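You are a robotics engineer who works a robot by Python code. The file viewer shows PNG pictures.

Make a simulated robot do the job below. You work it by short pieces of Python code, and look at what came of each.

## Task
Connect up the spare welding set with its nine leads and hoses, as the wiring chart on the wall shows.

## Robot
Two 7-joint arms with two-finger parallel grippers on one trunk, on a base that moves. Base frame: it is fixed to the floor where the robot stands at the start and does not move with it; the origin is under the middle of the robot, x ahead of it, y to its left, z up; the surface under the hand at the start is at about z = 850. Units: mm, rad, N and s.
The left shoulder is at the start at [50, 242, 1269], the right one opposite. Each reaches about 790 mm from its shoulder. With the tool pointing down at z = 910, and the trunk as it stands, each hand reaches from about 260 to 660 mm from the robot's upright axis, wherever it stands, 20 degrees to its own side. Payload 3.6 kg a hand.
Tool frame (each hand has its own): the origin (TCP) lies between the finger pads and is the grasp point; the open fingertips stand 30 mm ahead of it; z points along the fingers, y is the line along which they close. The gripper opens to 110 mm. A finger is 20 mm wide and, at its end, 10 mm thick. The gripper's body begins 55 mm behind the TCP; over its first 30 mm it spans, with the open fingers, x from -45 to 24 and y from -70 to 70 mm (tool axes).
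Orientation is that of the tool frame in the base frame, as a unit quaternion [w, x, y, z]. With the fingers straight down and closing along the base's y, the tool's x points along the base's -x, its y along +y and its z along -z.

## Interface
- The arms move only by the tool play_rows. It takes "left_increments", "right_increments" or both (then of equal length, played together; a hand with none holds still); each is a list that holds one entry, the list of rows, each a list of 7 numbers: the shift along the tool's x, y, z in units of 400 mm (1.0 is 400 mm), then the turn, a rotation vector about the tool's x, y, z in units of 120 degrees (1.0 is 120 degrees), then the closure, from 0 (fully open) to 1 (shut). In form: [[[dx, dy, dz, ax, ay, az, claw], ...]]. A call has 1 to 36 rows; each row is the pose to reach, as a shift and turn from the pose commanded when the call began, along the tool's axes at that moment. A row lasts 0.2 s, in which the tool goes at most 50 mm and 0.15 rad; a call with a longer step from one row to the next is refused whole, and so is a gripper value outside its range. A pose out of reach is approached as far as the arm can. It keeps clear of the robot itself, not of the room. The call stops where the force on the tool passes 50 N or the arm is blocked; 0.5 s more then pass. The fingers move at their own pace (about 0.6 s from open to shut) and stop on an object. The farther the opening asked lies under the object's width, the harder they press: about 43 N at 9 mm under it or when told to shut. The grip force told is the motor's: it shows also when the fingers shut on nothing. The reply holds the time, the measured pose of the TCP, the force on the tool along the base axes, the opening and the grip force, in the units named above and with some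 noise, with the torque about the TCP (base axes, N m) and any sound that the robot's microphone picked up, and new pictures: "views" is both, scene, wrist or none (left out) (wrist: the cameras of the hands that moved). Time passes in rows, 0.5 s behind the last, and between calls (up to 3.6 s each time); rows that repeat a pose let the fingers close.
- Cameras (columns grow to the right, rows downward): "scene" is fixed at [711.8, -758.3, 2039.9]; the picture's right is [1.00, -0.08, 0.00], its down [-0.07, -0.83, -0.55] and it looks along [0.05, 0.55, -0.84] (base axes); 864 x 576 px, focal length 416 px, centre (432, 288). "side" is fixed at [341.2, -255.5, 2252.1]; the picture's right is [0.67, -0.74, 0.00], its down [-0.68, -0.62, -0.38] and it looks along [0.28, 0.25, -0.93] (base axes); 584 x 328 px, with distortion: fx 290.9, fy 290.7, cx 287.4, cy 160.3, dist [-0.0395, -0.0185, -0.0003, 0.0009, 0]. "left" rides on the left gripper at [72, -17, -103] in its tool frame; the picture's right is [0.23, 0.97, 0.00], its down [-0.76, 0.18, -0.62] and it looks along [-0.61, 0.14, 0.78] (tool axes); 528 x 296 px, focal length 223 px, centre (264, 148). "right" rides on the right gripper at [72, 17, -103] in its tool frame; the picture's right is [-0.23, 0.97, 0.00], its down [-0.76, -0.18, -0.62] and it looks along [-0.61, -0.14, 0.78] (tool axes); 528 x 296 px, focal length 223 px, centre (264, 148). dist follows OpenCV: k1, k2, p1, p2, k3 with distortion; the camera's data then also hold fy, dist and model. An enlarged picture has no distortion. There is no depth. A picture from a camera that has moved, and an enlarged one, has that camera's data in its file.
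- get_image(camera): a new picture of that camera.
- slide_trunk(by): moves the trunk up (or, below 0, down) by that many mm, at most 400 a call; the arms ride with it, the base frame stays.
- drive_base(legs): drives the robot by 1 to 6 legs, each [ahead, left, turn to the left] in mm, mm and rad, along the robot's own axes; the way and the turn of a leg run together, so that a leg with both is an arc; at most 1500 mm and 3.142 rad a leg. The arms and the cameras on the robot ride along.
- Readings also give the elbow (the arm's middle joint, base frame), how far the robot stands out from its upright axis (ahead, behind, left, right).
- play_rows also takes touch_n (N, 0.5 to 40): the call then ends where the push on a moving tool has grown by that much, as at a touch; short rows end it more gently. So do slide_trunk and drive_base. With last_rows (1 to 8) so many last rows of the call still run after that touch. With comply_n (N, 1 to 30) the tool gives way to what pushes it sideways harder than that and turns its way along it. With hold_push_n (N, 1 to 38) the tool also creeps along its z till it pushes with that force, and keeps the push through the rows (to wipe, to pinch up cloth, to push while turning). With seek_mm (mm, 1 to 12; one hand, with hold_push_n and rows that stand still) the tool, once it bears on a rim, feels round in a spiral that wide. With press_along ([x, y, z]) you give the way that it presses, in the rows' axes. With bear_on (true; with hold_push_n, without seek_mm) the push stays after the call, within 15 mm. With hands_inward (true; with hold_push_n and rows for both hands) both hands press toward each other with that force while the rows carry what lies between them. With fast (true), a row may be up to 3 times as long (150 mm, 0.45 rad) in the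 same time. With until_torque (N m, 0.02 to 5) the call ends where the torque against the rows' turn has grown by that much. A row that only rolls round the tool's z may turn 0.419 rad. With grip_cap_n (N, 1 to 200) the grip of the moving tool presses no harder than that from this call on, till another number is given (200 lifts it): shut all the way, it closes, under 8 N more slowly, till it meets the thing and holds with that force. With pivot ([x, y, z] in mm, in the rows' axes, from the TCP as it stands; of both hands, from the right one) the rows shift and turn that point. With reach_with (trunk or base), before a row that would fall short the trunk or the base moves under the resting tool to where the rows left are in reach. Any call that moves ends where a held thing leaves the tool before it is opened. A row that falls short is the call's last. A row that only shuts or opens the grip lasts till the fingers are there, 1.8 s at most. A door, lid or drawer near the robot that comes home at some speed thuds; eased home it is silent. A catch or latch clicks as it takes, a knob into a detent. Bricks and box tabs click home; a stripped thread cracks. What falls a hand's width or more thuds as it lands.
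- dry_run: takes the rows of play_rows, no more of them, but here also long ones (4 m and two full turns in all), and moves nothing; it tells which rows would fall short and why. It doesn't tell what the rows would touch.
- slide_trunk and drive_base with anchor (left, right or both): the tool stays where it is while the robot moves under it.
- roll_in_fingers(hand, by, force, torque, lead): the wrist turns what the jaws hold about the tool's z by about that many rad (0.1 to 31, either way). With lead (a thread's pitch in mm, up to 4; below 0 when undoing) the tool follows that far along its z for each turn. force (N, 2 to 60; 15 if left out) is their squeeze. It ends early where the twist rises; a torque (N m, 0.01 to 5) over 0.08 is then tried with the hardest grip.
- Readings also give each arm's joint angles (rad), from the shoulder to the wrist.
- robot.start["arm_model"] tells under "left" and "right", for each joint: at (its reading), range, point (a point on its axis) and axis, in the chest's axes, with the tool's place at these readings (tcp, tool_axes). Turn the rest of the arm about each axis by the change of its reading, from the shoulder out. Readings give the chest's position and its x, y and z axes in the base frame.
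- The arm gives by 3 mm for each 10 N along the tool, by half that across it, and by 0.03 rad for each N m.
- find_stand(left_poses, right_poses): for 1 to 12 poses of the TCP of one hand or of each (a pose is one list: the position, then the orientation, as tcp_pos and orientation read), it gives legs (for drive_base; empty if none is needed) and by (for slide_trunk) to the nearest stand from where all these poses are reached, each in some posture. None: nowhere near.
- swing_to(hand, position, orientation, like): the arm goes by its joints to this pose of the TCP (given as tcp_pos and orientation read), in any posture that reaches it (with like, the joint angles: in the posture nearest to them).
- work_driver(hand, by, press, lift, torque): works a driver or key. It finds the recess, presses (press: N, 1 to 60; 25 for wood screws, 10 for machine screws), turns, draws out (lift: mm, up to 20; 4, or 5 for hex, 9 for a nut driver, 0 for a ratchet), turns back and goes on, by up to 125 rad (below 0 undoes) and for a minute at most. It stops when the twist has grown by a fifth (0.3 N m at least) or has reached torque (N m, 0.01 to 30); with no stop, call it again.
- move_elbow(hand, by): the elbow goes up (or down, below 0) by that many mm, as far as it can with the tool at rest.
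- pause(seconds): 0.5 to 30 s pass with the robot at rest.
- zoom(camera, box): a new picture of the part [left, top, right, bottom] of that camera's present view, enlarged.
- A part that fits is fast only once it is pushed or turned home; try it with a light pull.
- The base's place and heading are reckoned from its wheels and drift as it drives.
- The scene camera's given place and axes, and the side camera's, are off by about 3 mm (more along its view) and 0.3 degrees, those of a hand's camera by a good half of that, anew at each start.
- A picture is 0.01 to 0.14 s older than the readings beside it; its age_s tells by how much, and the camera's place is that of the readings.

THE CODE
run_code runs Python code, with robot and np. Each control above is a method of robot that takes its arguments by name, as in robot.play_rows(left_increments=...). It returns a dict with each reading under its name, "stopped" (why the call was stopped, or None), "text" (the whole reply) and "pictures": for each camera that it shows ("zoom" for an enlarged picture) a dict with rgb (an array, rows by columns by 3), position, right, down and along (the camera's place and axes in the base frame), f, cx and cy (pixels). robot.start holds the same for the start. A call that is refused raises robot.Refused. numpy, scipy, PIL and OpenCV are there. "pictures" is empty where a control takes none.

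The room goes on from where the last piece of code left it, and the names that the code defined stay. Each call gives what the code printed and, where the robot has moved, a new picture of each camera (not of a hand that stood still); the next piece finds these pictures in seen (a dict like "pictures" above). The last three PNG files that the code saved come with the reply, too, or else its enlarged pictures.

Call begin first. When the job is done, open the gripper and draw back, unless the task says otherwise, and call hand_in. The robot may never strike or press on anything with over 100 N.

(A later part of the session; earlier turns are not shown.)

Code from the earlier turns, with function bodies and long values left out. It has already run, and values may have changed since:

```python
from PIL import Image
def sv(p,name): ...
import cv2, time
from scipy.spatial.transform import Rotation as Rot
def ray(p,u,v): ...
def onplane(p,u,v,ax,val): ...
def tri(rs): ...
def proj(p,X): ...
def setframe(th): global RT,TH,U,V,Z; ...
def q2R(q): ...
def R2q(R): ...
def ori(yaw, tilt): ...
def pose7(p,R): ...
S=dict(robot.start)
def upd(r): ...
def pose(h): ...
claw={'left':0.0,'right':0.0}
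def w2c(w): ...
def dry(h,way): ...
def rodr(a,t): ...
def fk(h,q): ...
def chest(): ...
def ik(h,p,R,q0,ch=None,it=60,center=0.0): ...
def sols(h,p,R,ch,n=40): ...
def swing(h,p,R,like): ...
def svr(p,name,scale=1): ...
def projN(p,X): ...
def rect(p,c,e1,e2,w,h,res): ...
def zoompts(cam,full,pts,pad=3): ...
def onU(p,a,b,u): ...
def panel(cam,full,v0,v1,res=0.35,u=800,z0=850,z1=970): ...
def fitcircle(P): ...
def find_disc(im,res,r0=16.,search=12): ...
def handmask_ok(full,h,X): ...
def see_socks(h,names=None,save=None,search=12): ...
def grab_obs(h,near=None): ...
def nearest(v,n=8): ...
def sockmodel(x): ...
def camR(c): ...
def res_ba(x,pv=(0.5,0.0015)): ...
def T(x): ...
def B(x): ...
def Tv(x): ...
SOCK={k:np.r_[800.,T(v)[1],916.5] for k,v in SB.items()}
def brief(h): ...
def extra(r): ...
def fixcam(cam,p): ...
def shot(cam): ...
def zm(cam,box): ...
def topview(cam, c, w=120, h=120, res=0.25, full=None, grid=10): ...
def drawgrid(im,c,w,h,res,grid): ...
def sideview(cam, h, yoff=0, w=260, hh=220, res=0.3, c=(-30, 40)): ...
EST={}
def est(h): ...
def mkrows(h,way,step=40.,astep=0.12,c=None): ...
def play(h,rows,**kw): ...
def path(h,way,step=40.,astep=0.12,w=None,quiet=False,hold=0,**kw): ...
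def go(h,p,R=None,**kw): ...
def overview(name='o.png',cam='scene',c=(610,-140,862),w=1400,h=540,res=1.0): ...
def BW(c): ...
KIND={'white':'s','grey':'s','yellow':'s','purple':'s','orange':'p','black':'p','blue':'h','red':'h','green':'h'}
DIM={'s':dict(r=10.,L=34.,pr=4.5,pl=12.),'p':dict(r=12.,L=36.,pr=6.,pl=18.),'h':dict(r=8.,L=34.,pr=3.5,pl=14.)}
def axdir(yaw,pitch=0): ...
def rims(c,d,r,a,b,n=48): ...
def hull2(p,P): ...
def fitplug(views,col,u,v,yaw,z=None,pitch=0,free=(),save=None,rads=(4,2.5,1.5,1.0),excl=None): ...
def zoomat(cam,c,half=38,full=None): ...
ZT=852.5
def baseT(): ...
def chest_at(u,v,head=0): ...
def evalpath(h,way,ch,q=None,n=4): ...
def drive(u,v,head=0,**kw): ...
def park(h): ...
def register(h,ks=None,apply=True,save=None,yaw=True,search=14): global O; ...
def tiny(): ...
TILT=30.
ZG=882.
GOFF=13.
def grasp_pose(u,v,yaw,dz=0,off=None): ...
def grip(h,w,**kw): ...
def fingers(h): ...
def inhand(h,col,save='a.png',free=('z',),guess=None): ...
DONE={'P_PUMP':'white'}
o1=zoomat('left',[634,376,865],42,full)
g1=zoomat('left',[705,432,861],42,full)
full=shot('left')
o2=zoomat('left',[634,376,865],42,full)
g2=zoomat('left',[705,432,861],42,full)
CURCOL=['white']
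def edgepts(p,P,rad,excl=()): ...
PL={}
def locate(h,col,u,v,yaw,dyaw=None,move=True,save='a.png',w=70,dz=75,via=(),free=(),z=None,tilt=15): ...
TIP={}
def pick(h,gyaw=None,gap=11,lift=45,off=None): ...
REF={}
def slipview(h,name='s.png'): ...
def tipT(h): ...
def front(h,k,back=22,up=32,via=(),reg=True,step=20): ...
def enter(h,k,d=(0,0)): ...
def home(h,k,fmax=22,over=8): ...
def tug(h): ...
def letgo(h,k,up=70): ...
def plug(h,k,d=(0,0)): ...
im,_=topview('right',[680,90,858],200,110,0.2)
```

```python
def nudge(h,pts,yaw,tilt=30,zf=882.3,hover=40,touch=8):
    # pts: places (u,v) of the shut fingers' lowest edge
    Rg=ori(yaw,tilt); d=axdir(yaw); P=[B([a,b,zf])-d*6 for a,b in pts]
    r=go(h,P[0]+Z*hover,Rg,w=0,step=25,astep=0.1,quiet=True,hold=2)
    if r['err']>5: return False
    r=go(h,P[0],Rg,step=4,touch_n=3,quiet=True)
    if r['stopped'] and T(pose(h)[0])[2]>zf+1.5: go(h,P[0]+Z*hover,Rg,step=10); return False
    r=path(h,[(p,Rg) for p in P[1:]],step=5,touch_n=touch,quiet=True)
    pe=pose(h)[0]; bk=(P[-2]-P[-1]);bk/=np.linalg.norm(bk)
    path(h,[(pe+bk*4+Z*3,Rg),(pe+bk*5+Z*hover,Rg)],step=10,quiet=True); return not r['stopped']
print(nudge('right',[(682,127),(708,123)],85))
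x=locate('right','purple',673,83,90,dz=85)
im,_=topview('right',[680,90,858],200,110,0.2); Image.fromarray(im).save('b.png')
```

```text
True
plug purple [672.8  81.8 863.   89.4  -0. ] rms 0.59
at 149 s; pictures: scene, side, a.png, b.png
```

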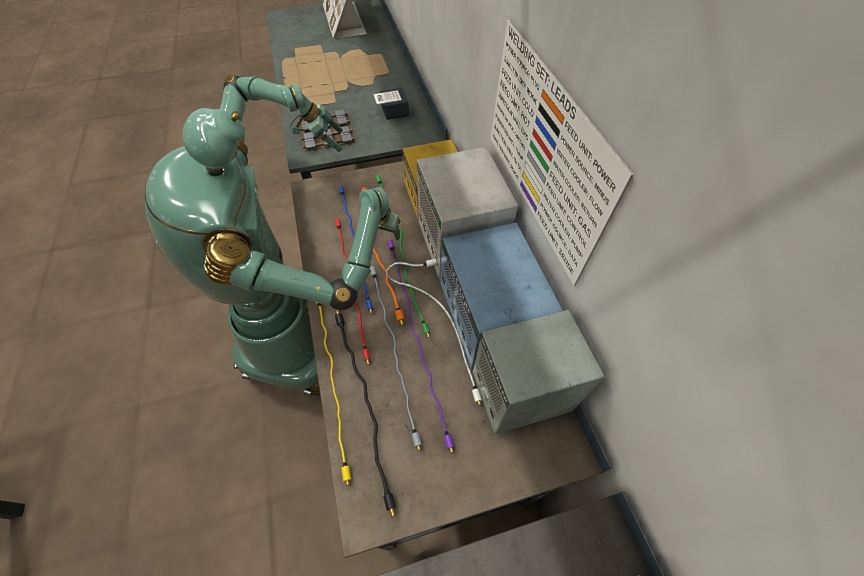

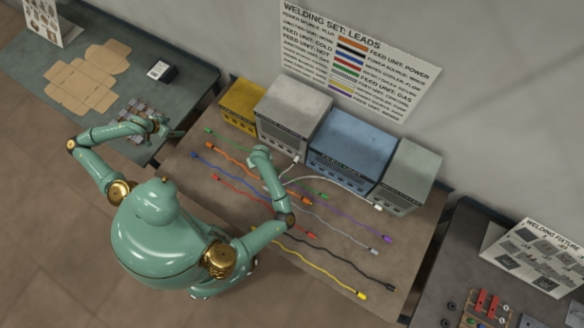

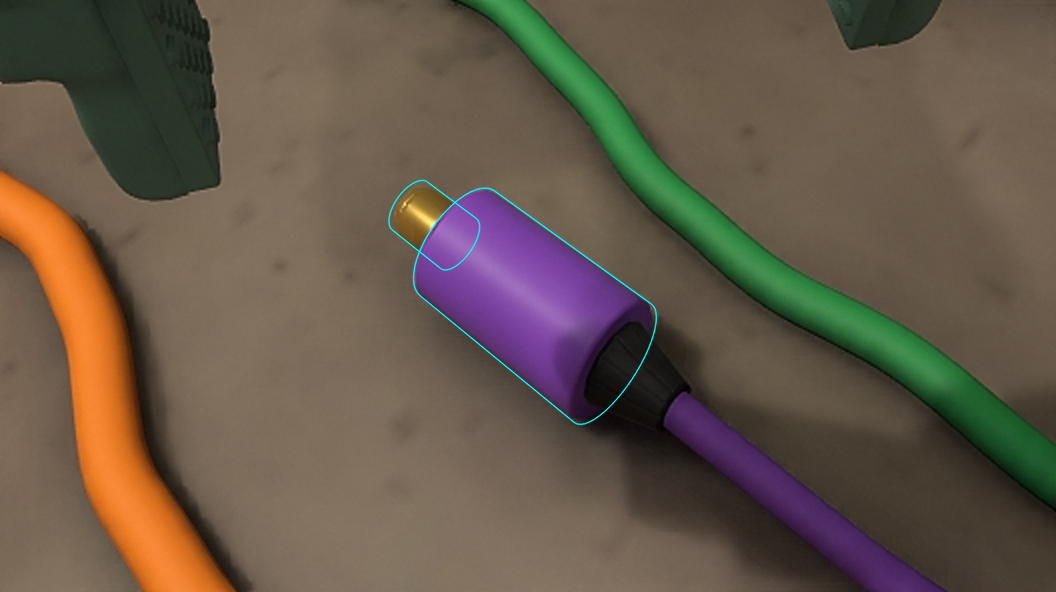

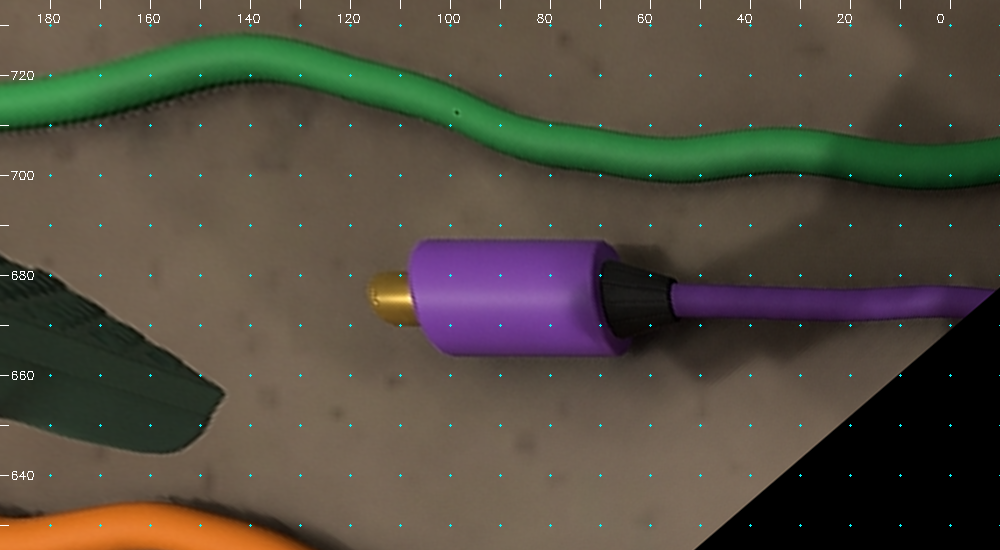

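```python
ok=pick('right',gap=9)
if ok:
    front('right','J_SENSE',via=[(B([680,150,950]),ori(60,30))])
    slipview('right'); overview('a.png',w=1401)
```

```text
right T[672.6  69.3 879.7] F[-0.8  0.9  2.2] w30.1 g0.1 q[ 0.92  0.25 -0.53  1.51  1.77 -2.14 -0.14] err 1.8mm 0.1deg stopped in row 9 (right hand): the force on the tool changed by as much as was asked; the commanded pose now lies on the row's line, as far along as the tool got
right T[673.6  68.1 881.9] F[ 0.8  0.3 -1. ] w18.9 g43.3 q[ 0.92  0.25 -0.52  1.51  1.78 -2.13 -0.14] 
touch z 879.7 tip [ 42.6   0.  -19.6]
register right n=6 du 0.62 dv 0.20 dyaw -0.02 dz 0.55 rms 0.21
at 162 s; pictures: scene, right, side, s.png, a.png
```

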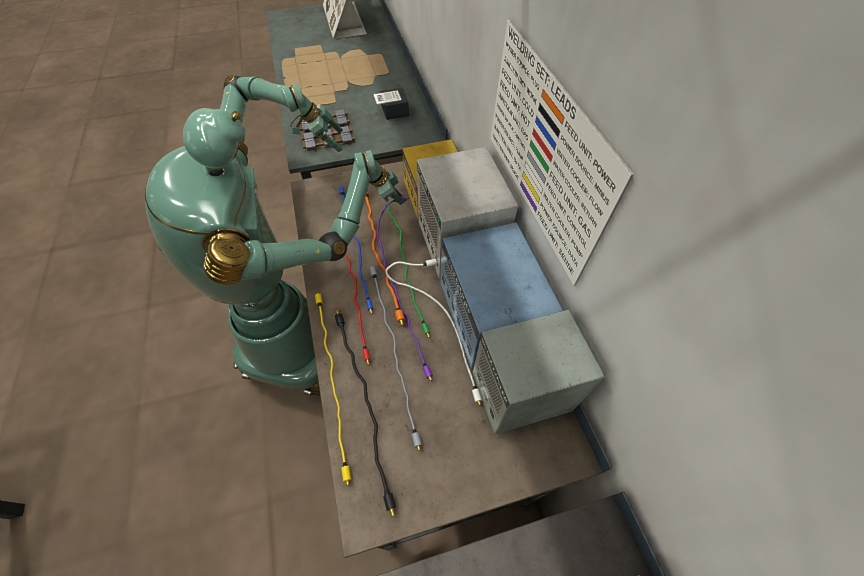

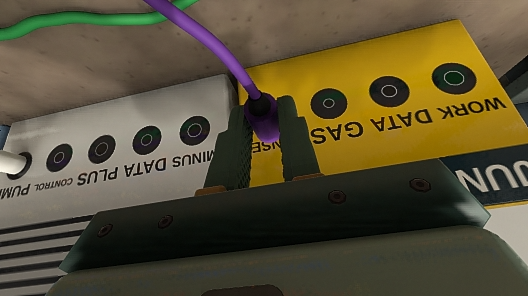

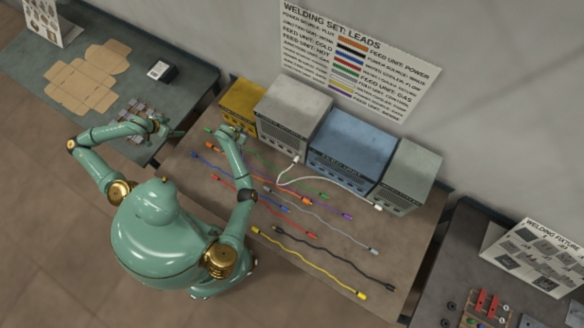

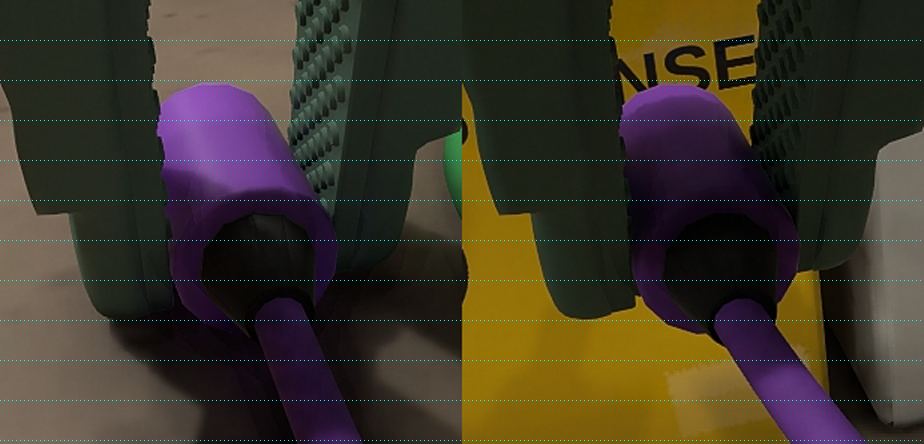

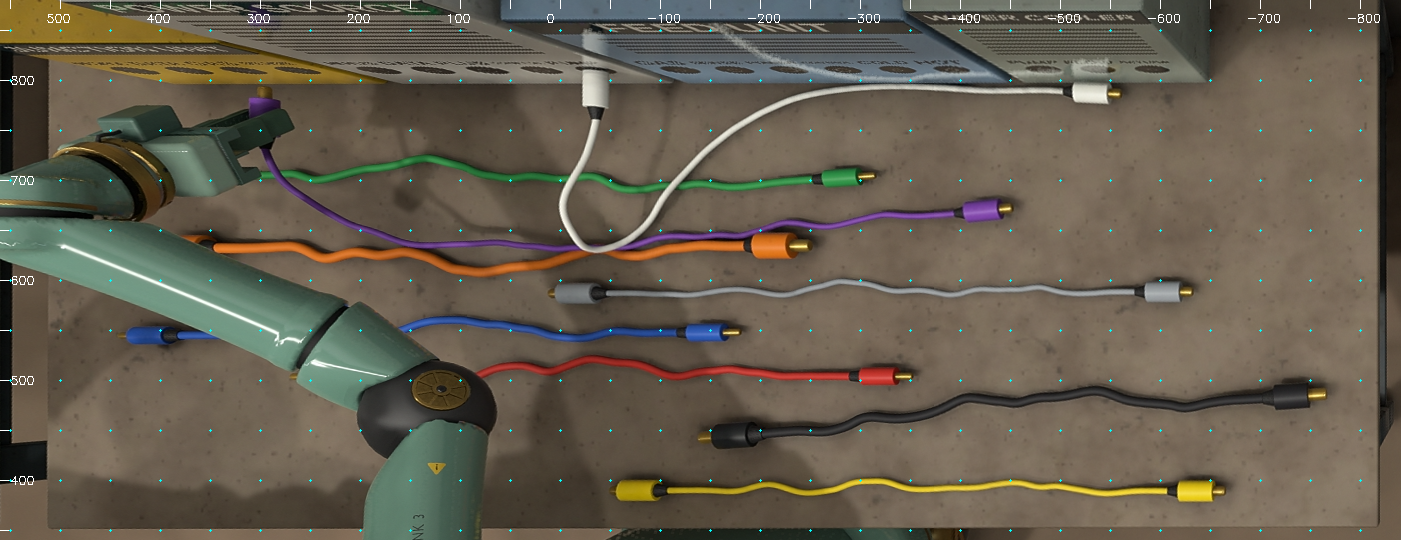

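```python
print(plug('right','J_SENSE'))
svr(zoomat('right',SOCK['J_SENSE']-[15,0,0],70),'a.png',2)
```

```text
before [-4.5 -0.5 -1.2]
right T[762.9 213.6 937. ] F[-2.7 -1.4  1.1] w18.9 g43.1 q[ 1.26 -0.24 -0.84  1.04  0.9  -1.92  1.45] err 7.6mm 0.3deg stopped in row 12 (right hand): the force on the tool changed by as much as was asked; the commanded pose now lies on the row's line, as far along as the tool got
depth 5.5 of 12 [5.5 1.4 0.7]
right T[769.  213.1 936.8] F[-7.6 -1.1  1.9] w18.9 g42.9 q[ 1.28 -0.25 -0.84  0.99  0.89 -1.9   1.42] err 8.3mm 0.6deg heard: snap | stopped in row 18 (right hand): the force on the tool changed by as much as was asked; the commanded pose now lies on the row's line, as far along as the tool got
depth 11.5 of 12
right T[768.  212.  935.5] F[ 3.2  1.  -3. ] w18.9 g42.8 q[ 1.26 -0.23 -0.84  1.03  0.87 -1.9   1.43] err 3.5mm 0.8deg 
right T[767.9 211.8 935.3] F[ 7.9  3.8 -2.9] w18.9 g42.8 q[ 1.25 -0.23 -0.85  1.05  0.87 -1.9   1.43] err 4.6mm 0.9deg 
pull 7.9 N, depth 10.8 (pushed 11.5)
right T[768.4 211.8 935.7] F[0.5 0.1 0.8] w28.9 g0.2 q[ 1.26 -0.24 -0.84  1.02  0.88 -1.89  1.42] 
True
at 179 s; pictures: scene, right, side, a.png
```

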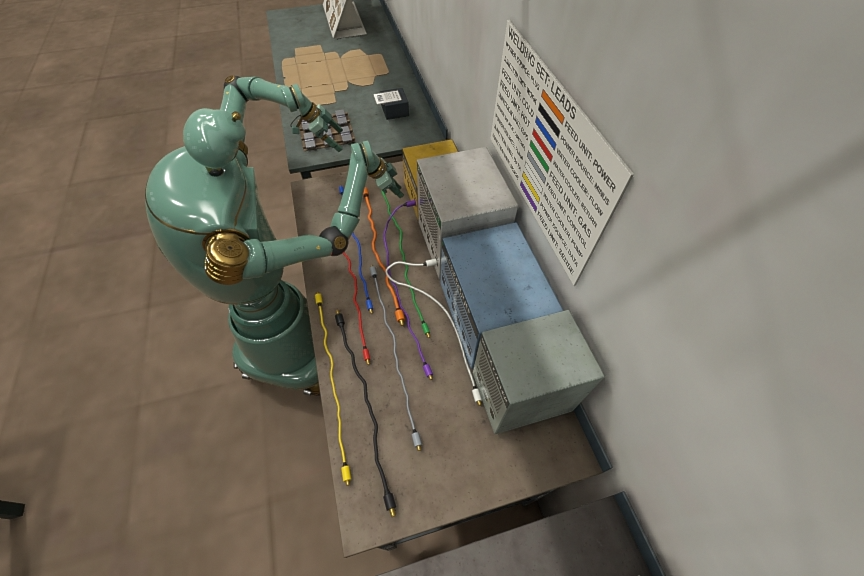

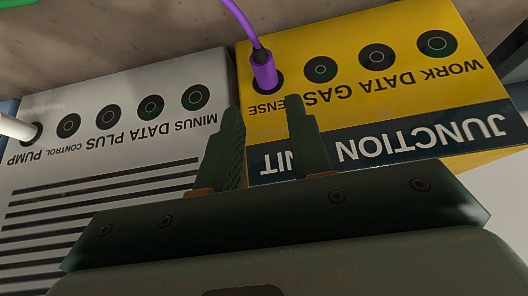

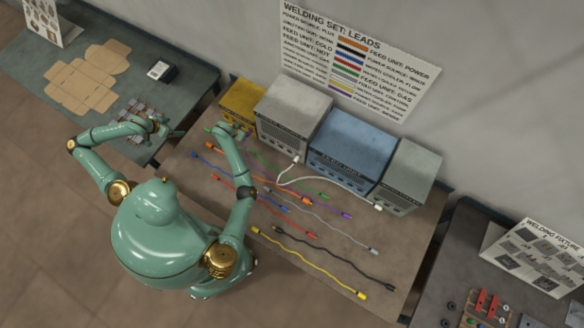

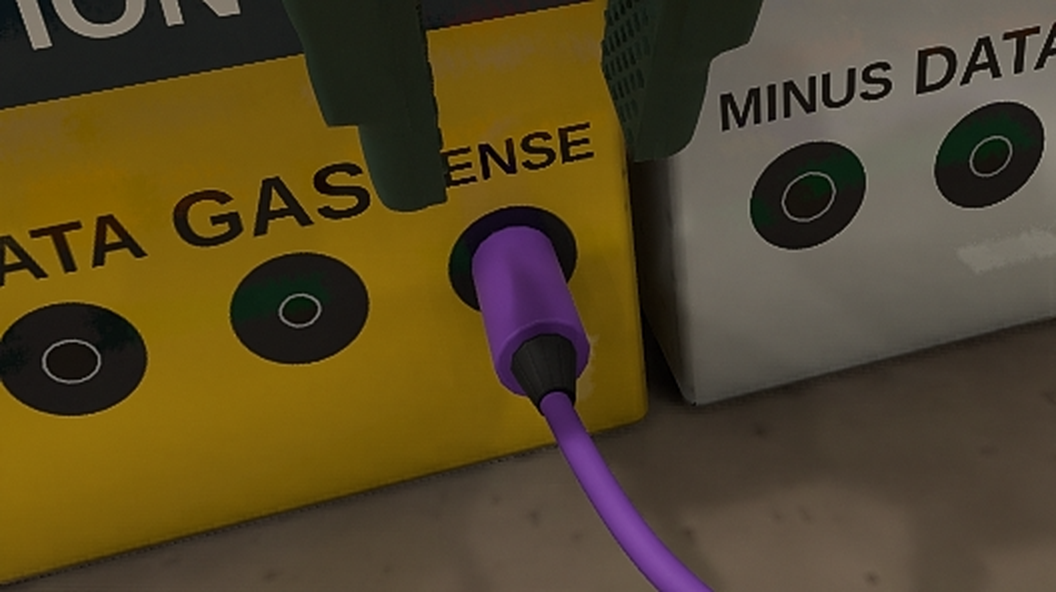

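```python
x=locate('right','grey',588,-17,90,via=[(B([650,100,1020]),ori(20,25))],dz=85)
im,_=topview('right',[595,-20,858],200,130,0.2); Image.fromarray(im).save('b.png')
```

```text
plug grey [588.3 -17.  863.   90.1  -0. ] rms 0.64
at 182 s; pictures: scene, right, side, a.png, b.png
```

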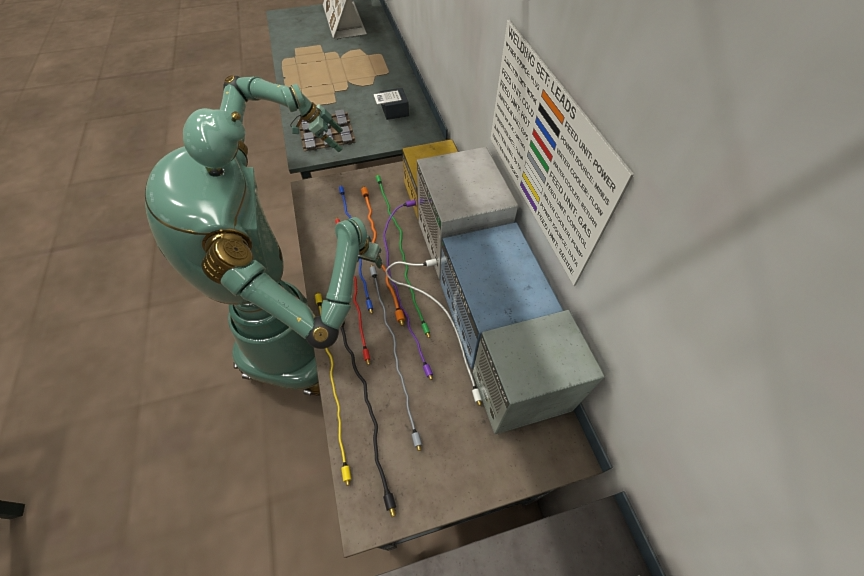

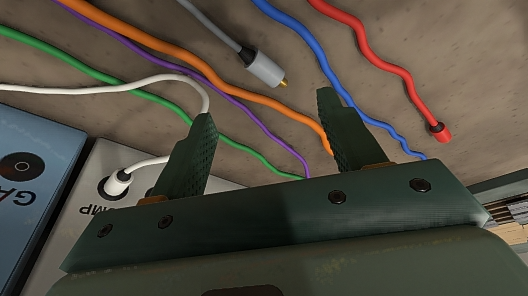

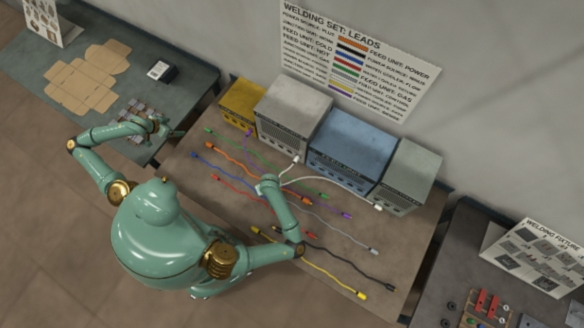

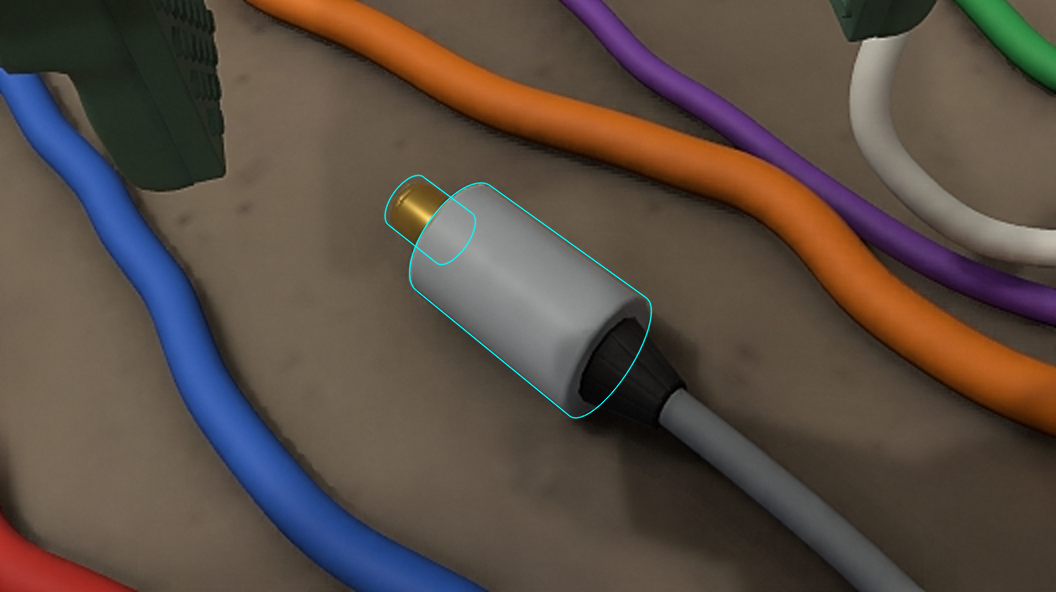

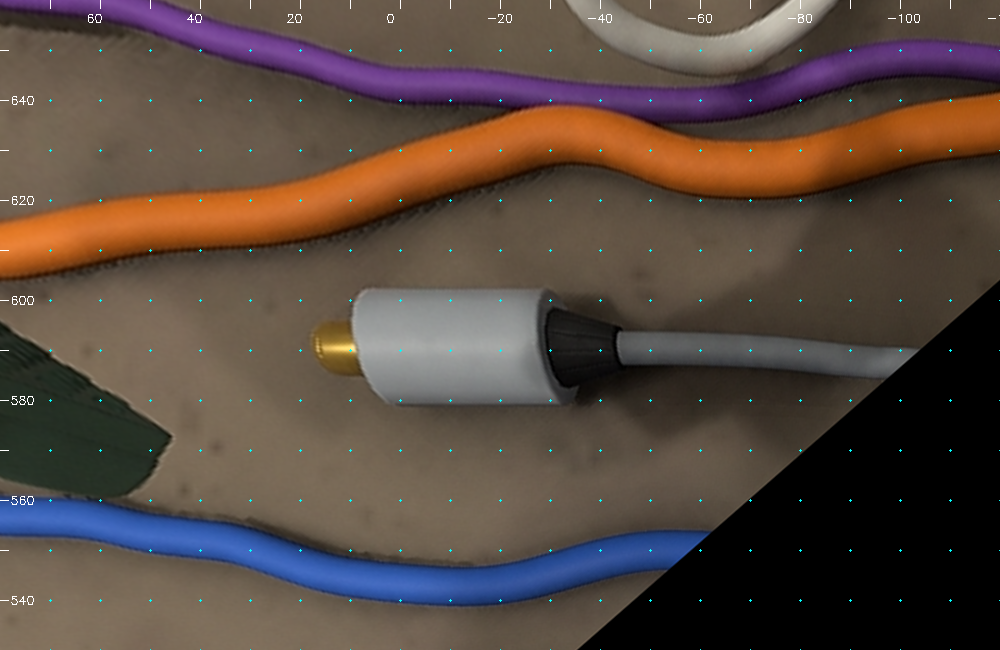

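```python
def brief(h):
    p,R=pose(h)
    return f"{h} T{T(p).round(1)} F{Tv(S[h+'_ft_force']).round(1)} w{S[h+'_grip_width']} q{np.array(S[h+'_joint angles']).round(1)} el{T(S[h+'_elbow']).round(0)}"
_ex=extra
def extra(r): return _ex(r).replace('the force on the tool changed by as much as was asked; the commanded pose now lies on the row\'s line, as far along as the tool got','TOUCH')
def path(h,way,step=40.,astep=0.12,w=None,quiet=False,hold=0,**kw):
    if w is not None: claw[h]=w2c(w)
    way=[(np.array(p,float),R) for p,R in way]
    for i in range(len(way)):
        if way[i][1] is None: way[i]=(way[i][0],way[i-1][1] if i else est(h)[1])
    rows=mkrows(h,way,step,astep); rows+=[rows[-1]]*hold
    if len(rows)<=36: r=play(h,rows,**kw)
    else:
        for wp in way:
            for it in range(6):
                rows=mkrows(h,[wp],step,astep); r=play(h,rows[:36],**kw)
                if extra(r) and not r['stopped']: print('   ',extra(r))
                if r['stopped'] or len(rows)<=36: break
            if r['stopped']: break
    p,R=way[-1]
    pp,RR=pose(h); e=np.linalg.norm(pp-p); ea=np.degrees(np.linalg.norm(Rot.from_matrix(RR.T@R).as_rotvec()))
    ex=extra(r)
    if not quiet or r['stopped'] or e>4 or ex: print(brief(h),f'err {e:.1f}mm {ea:.1f}deg',ex or r['stopped'] or '')
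    r['err']=e
    return r
ok=pick('right',gap=10,lift=60)
if ok:
    front('right','P_CONTROL',via=[(B([630,0,975]),ori(55,30))],up=36)
    slipview('right'); overview('a.png',w=1401)
```

```text
right T[591.2 -30.2 892.7] F[ 0.6 -0.2  0.6] w30.6 q[ 0.7  0.5 -0.3  1.9  2.1 -2.4  0. ] el[ 358. -224.  916.] err 3.4mm 0.4deg the right forearm leant on something, up to 43 N | hardest press of base, trunk or arm so far: 43 N
right T[591.5 -31.2 892.5] F[ 0.1  0.2 -0.4] w30.6 q[ 0.7  0.5 -0.3  1.9  2.  -2.3 -0. ] el[ 359. -240.  925.] err 14.9mm 0.7deg the right forearm leant on something, up to 59 N | hardest press of base, trunk or arm so far: 59 N | stops so far: 1 | stopped in row 1 (right hand): the arm was blocked (forearm on something outside); the commanded pose is now the measured one
early touch 892.5
at 187 s; hardest press of base, trunk or arm so far: 59 N; pictures: scene, right, side
```

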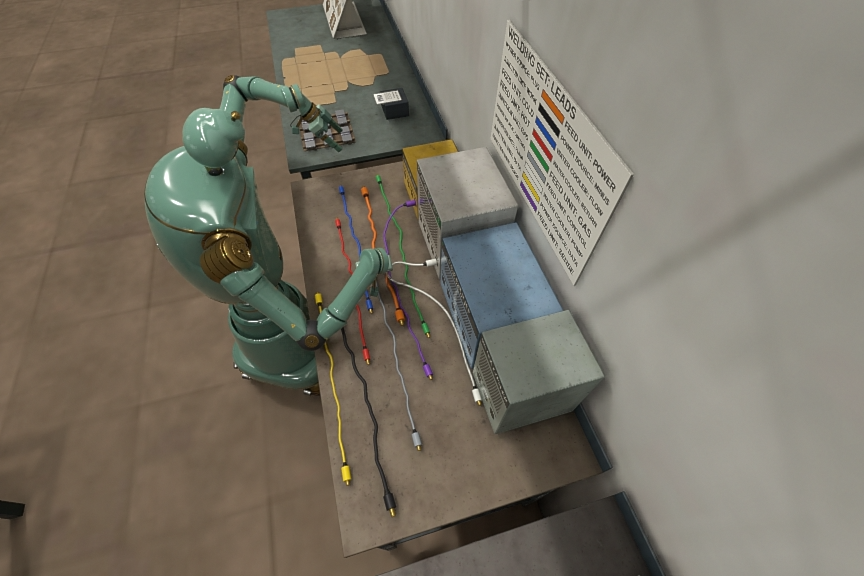

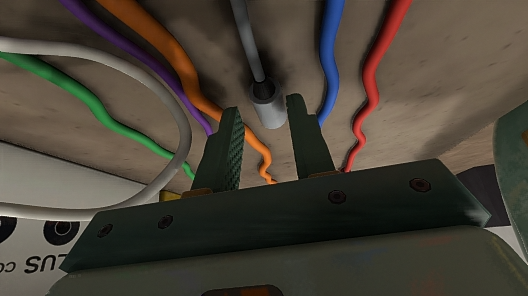

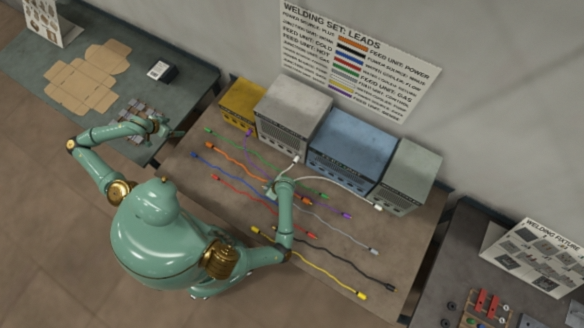

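```python
r=upd(robot.move_elbow(hand='right',by=60)); EST.pop('right',None); print(brief('right'),extra(r))
p,R_=pose('right'); go('right',p+Z*50,R_,step=10)
r=upd(robot.slide_trunk(by=80,anchor='both')); EST.clear(); print(brief('right'),extra(r),T(S['chest position']))
r=upd(robot.move_elbow(hand='right',by=120)); EST.pop('right',None); print(brief('right'),extra(r))
print(brief('left'))
```

```text
right T[591.6 -31.4 892.3] F[-0.3  0.4  0.1] w30.6 q[ 0.8  0.8 -0.7  1.9  2.  -1.9 -0.2] el[ 367. -293.  976.] hardest press of base, trunk or arm so far: 59 N | stops so far: 1
right T[590.6 -32.6 942. ] F[-0.1 -0.2 -0.8] w30.6 q[ 1.   0.8 -0.7  2.   2.1 -1.9 -0.1] el[ 380. -301. 1007.] err 1.6mm 0.1deg hardest press of base, trunk or arm so far: 59 N | stops so far: 1
right T[591.6 -31.8 941.8] F[ 0.7 -0.5  0.4] w30.6 q[ 0.8  0.7 -0.7  1.8  1.9 -1.8 -0.3] el[ 348. -277. 1050.] hardest press of base, trunk or arm so far: 59 N | stops so far: 1 [ 166.65  157.25 1231.6 ]
right T[591.7 -32.2 942.1] F[ 0.5  0.5 -0.7] w30.6 q[ 1.3  0.9 -1.5  1.8  2.  -1.2 -0.5] el[ 375. -322. 1165.] hardest press of base, trunk or arm so far: 59 N | stops so far: 1
left T[ 570.2  486.7 1059.3] F[0.2 0.1 1.7] w100.1 q[ 1.9  1.5 -1.8  2.3  1.4 -1.2  1.2] el[ 255.  704. 1236.]
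at 193 s; hardest press of base, trunk or arm so far: 59 N; pictures: scene, right, side
```

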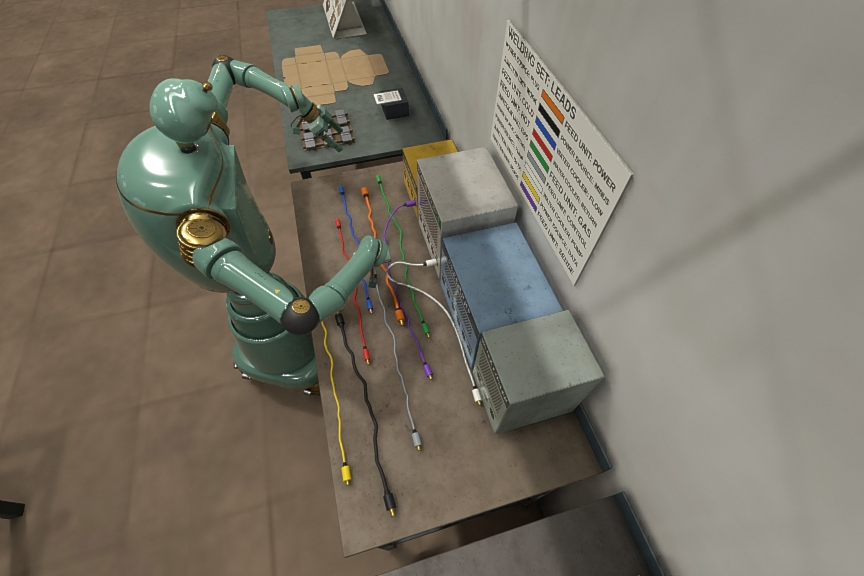

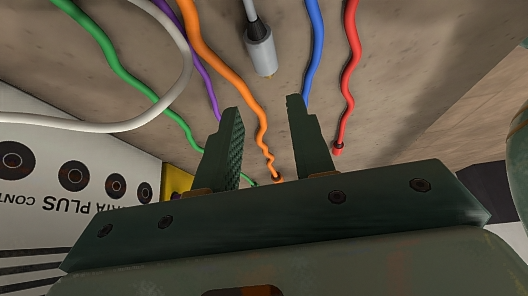

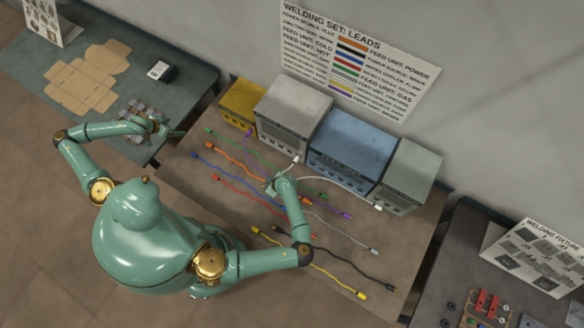

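```python
LAST={'press':'59 N','stops':'1'}
def extra(r):
    ls=[l for l in r['text'].split('\n') if not l.startswith(('t:','left_','right_','trunk travel','robot x','stands out','chest ','stops so far')) and 'joints allow' not in l and not l.endswith('so far: '+LAST['press'])]
    return ' | '.join(ls).replace('the force on the tool changed by as much as was asked; the commanded pose now lies on the row\'s line, as far along as the tool got','TOUCH')
_play=play
def play(h,rows,**kw):
    ez=S[h+'_elbow'][2]; p0,R0=est(h); dz=min((R0@np.array(r_[:3])*400)[2] for r_ in rows)
    if ez+min(dz,0)<1020:
        if np.linalg.norm(S[h+'_ft_force'])<3 and pose(h)[0][2]>895 and T(pose(h)[0])[0]<752:
            r=upd(robot.move_elbow(hand=h,by=float(min(150,1090-ez-min(dz,0))))); EST[h]=(p0,R0); print('elbow raised',ez,'->',S[h+'_elbow'][2])
        elif ez+min(dz,0)<985: raise RuntimeError('elbow low')
    r=_play(h,rows,**kw)
    if 'leant' in r['text'] or 'blocked' in r['text']: print(r['text']); raise RuntimeError('arm contact')
    return r
x=locate('right','grey',588,-17,90,dz=85)
ok=pick('right',gap=10,lift=60)
if ok:
    front('right','P_CONTROL',via=[(B([630,0,975]),ori(55,30))],up=36); print(brief('right'))
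    slipview('right'); overview('b.png',w=1401)
```

```text
plug grey [586.6 -18.1 863.   90.   -0. ] rms 0.78
right T[588.5 -31.4 881.7] F[-0.6  0.3  1.3] w30.8 q[ 1.2  0.9 -1.5  1.7  2.  -1.1 -0.7] el[ 378. -308. 1134.] err 4.2mm 0.2deg stopped in row 9 (right hand): TOUCH
right T[584.7 -30.9 880.7] F[-0.2 -0.7 -0.2] w19.4 q[ 1.2  0.9 -1.5  1.7  2.  -1.1 -0.6] el[ 380. -308. 1136.] 
touch z 881.7 tip [ 41.8   0.  -16.4]
register right n=5 du 0.09 dv 0.29 dyaw -0.26 dz -0.32 rms 0.28
right T[733.8 -22.6 968.3] F[ 0.3  0.1 -0.5] w19.4 q[ 1.5  0.6 -1.6  1.5  1.3 -1.4  1.5] el[ 454. -238. 1174.]
at 208 s; hardest press of base, trunk or arm so far: 59 N; pictures: scene, right, side, a.png, s.png, b.png
```

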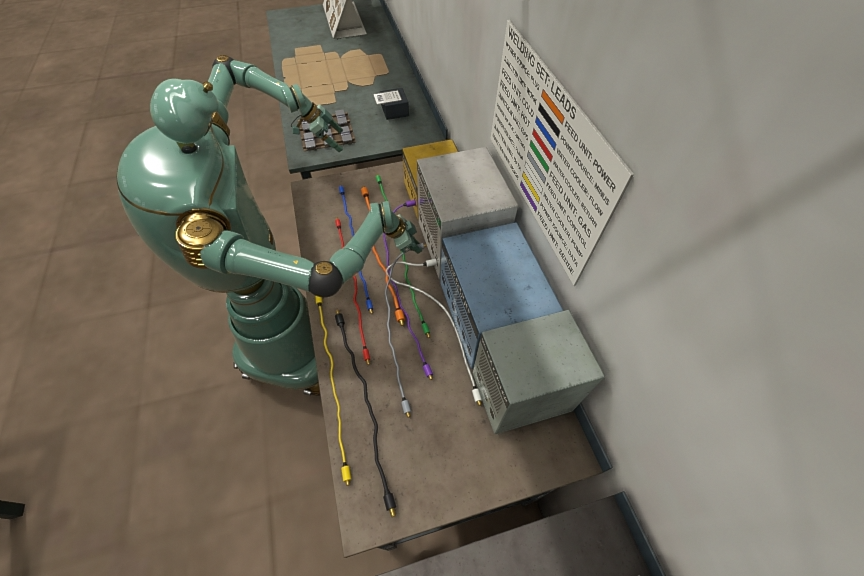

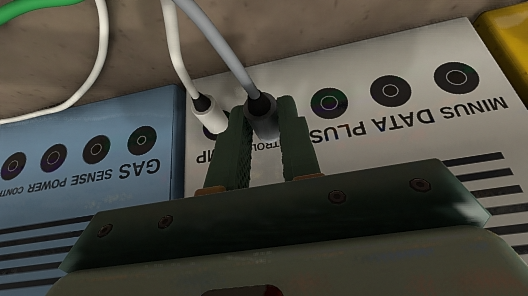

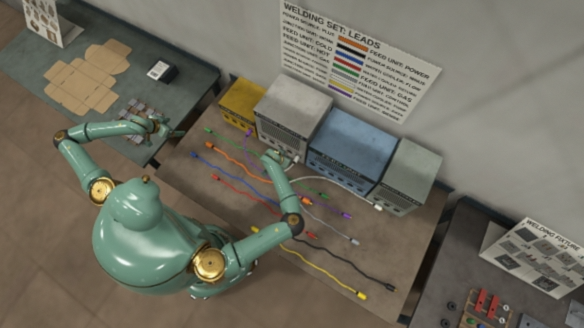

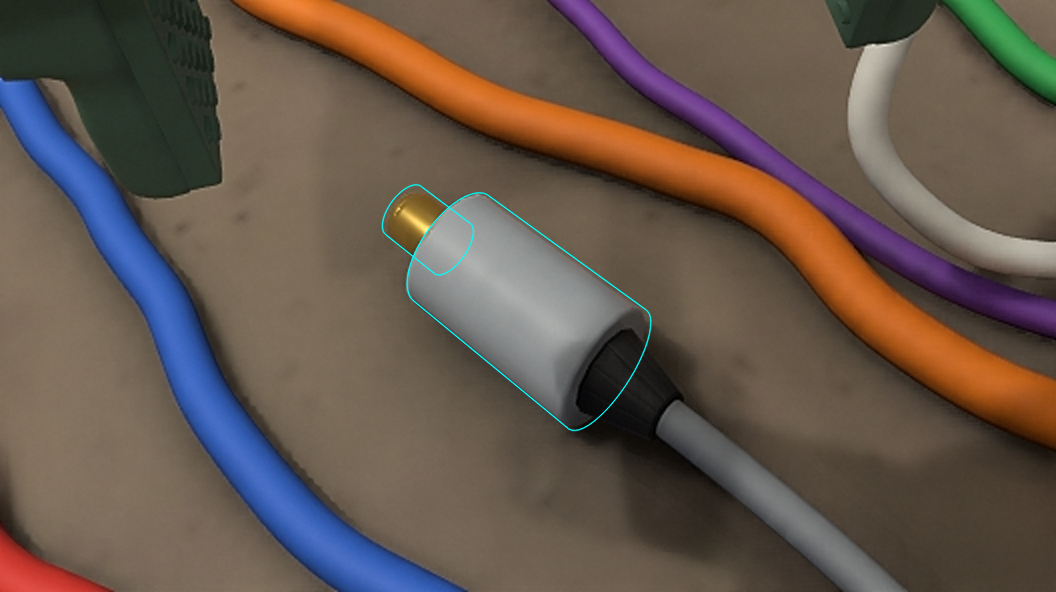

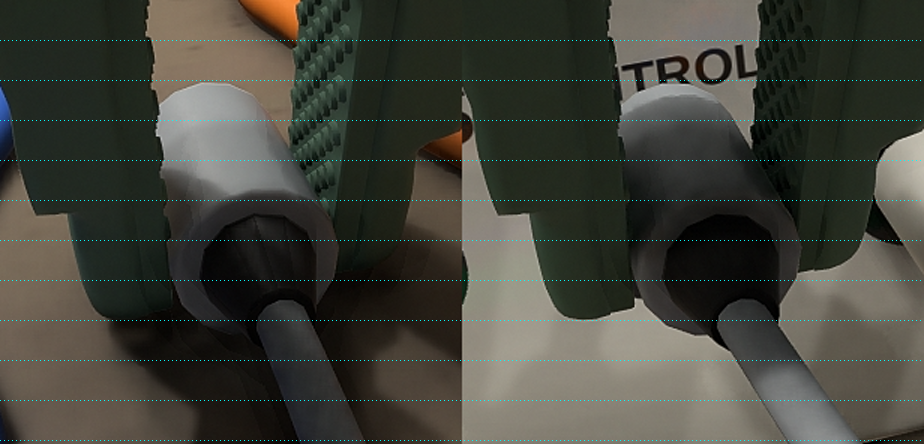

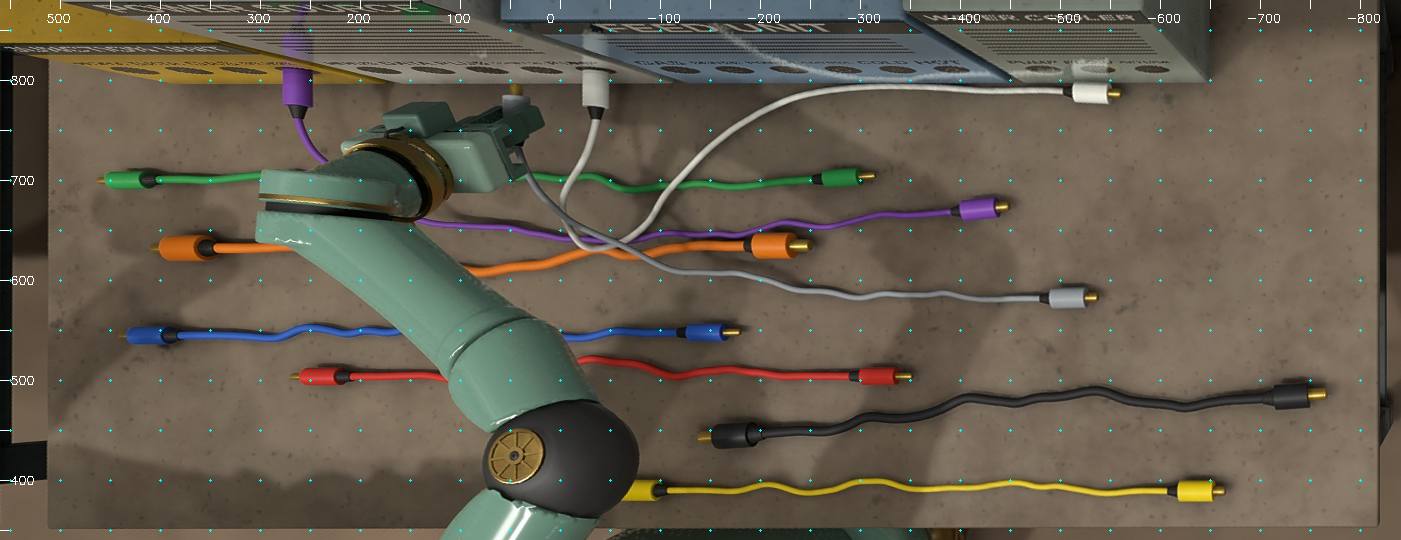

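```python
_pick=pick
def pick(h,**kw):
    ok=_pick(h,**kw)
    if h in TIP and ok:
        D=DIM[KIND[PL[h][0]]]; zn=D['r']-29.3; TIP[h][2]=zn+0.25*(TIP[h][2]-zn)
    return ok
TIP['right'][2]=-18.5
print(plug('right','P_CONTROL'))
svr(zoomat('right',SOCK['P_CONTROL']-[15,0,0],70),'a.png',2)
```

```text
before [-5.7 -0.6  0.2]
right T[755.9 -22.7 936.6] F[ 0.1 -1.   1.9] w19.4 q[ 1.4  0.5 -1.6  1.4  1.3 -1.3  1.4] el[ 460. -222. 1158.] err 15.4mm 0.2deg stopped in row 5 (right hand): TOUCH
depth -2.2 of 12 [-2.2 -1.1  1.7]
NOT entered
False
at 212 s; hardest press of base, trunk or arm so far: 59 N; pictures: scene, right, side, a.png
```

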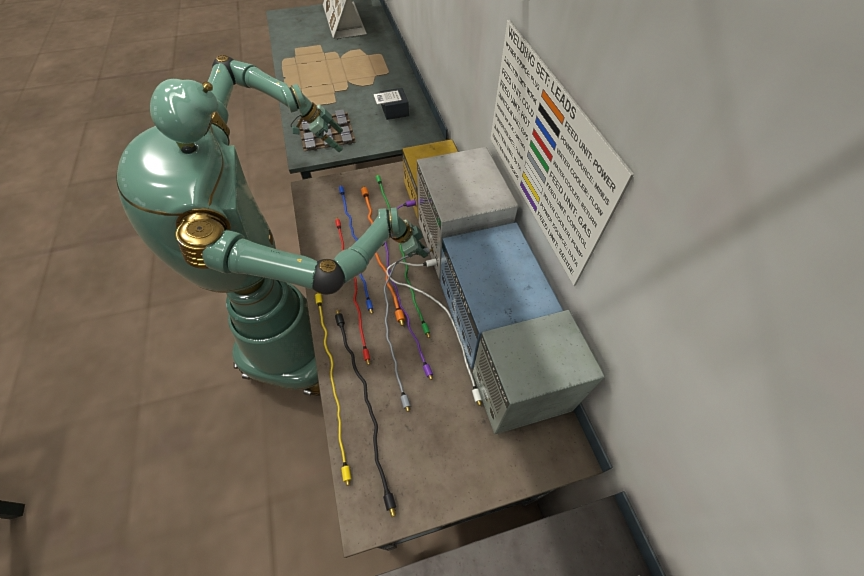

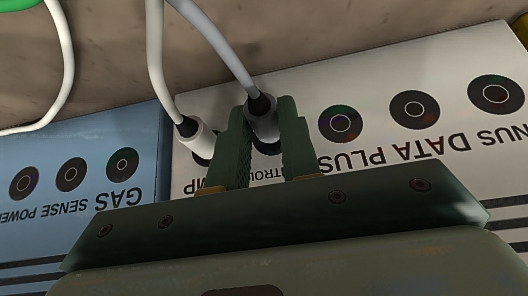

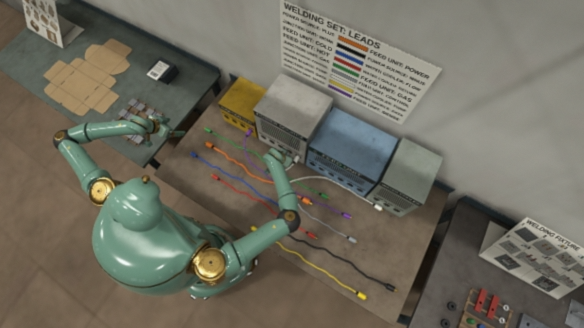

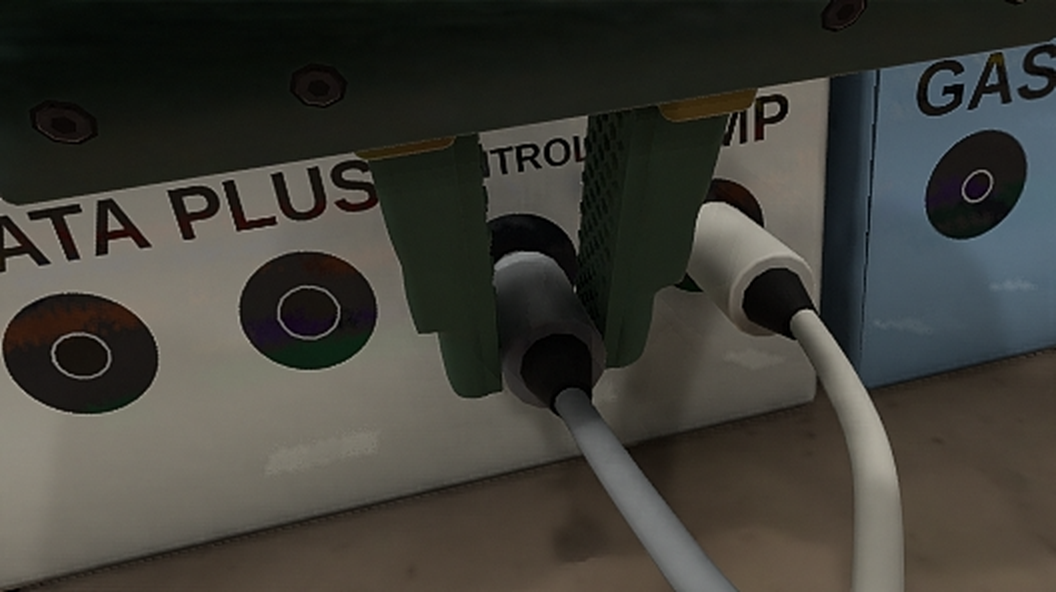

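```python
def seek(h,k,mm=4,f=14):
    Rg=ori(0,TILT); tg=SOCK[k]-TIP[h]
    go(h,B(tg-[4,0,0]),Rg,step=2,hold=1,quiet=True); print('before',(tipT(h)-SOCK[k]).round(1))
    al=[float(a) for a in est(h)[1].T@U]
    r=play(h,[[0,0,0,0,0,0,claw[h]]]*4,hold_push_n=f,seek_mm=mm,press_along=al)
    print(brief(h),extra(r)); dep=tipT(h)[0]-800; print('depth %.1f'%dep,(tipT(h)-SOCK[k]).round(1)); return dep,r
dep,r=seek('right','P_CONTROL')
slipview('right')
```

```text
before [-3.9  1.5 -1.8]
right T[767.3 -22.2 938.8] F[-5.1  0.4  1.8] w19.4 q[ 1.4  0.5 -1.6  1.3  1.4 -1.3  1.3] el[ 465. -205. 1162.] the right tool went since the first touch: [12.8, 1.1, 5.6] | heard: snap | stopped in row 4 (right hand): it sank and bears again, or is held from two sides; the commanded pose is now the measured one
depth 7.8 [ 7.8 -0.1  1.1]
at 220 s; hardest press of base, trunk or arm so far: 59 N; pictures: scene, right, side, s.png
```

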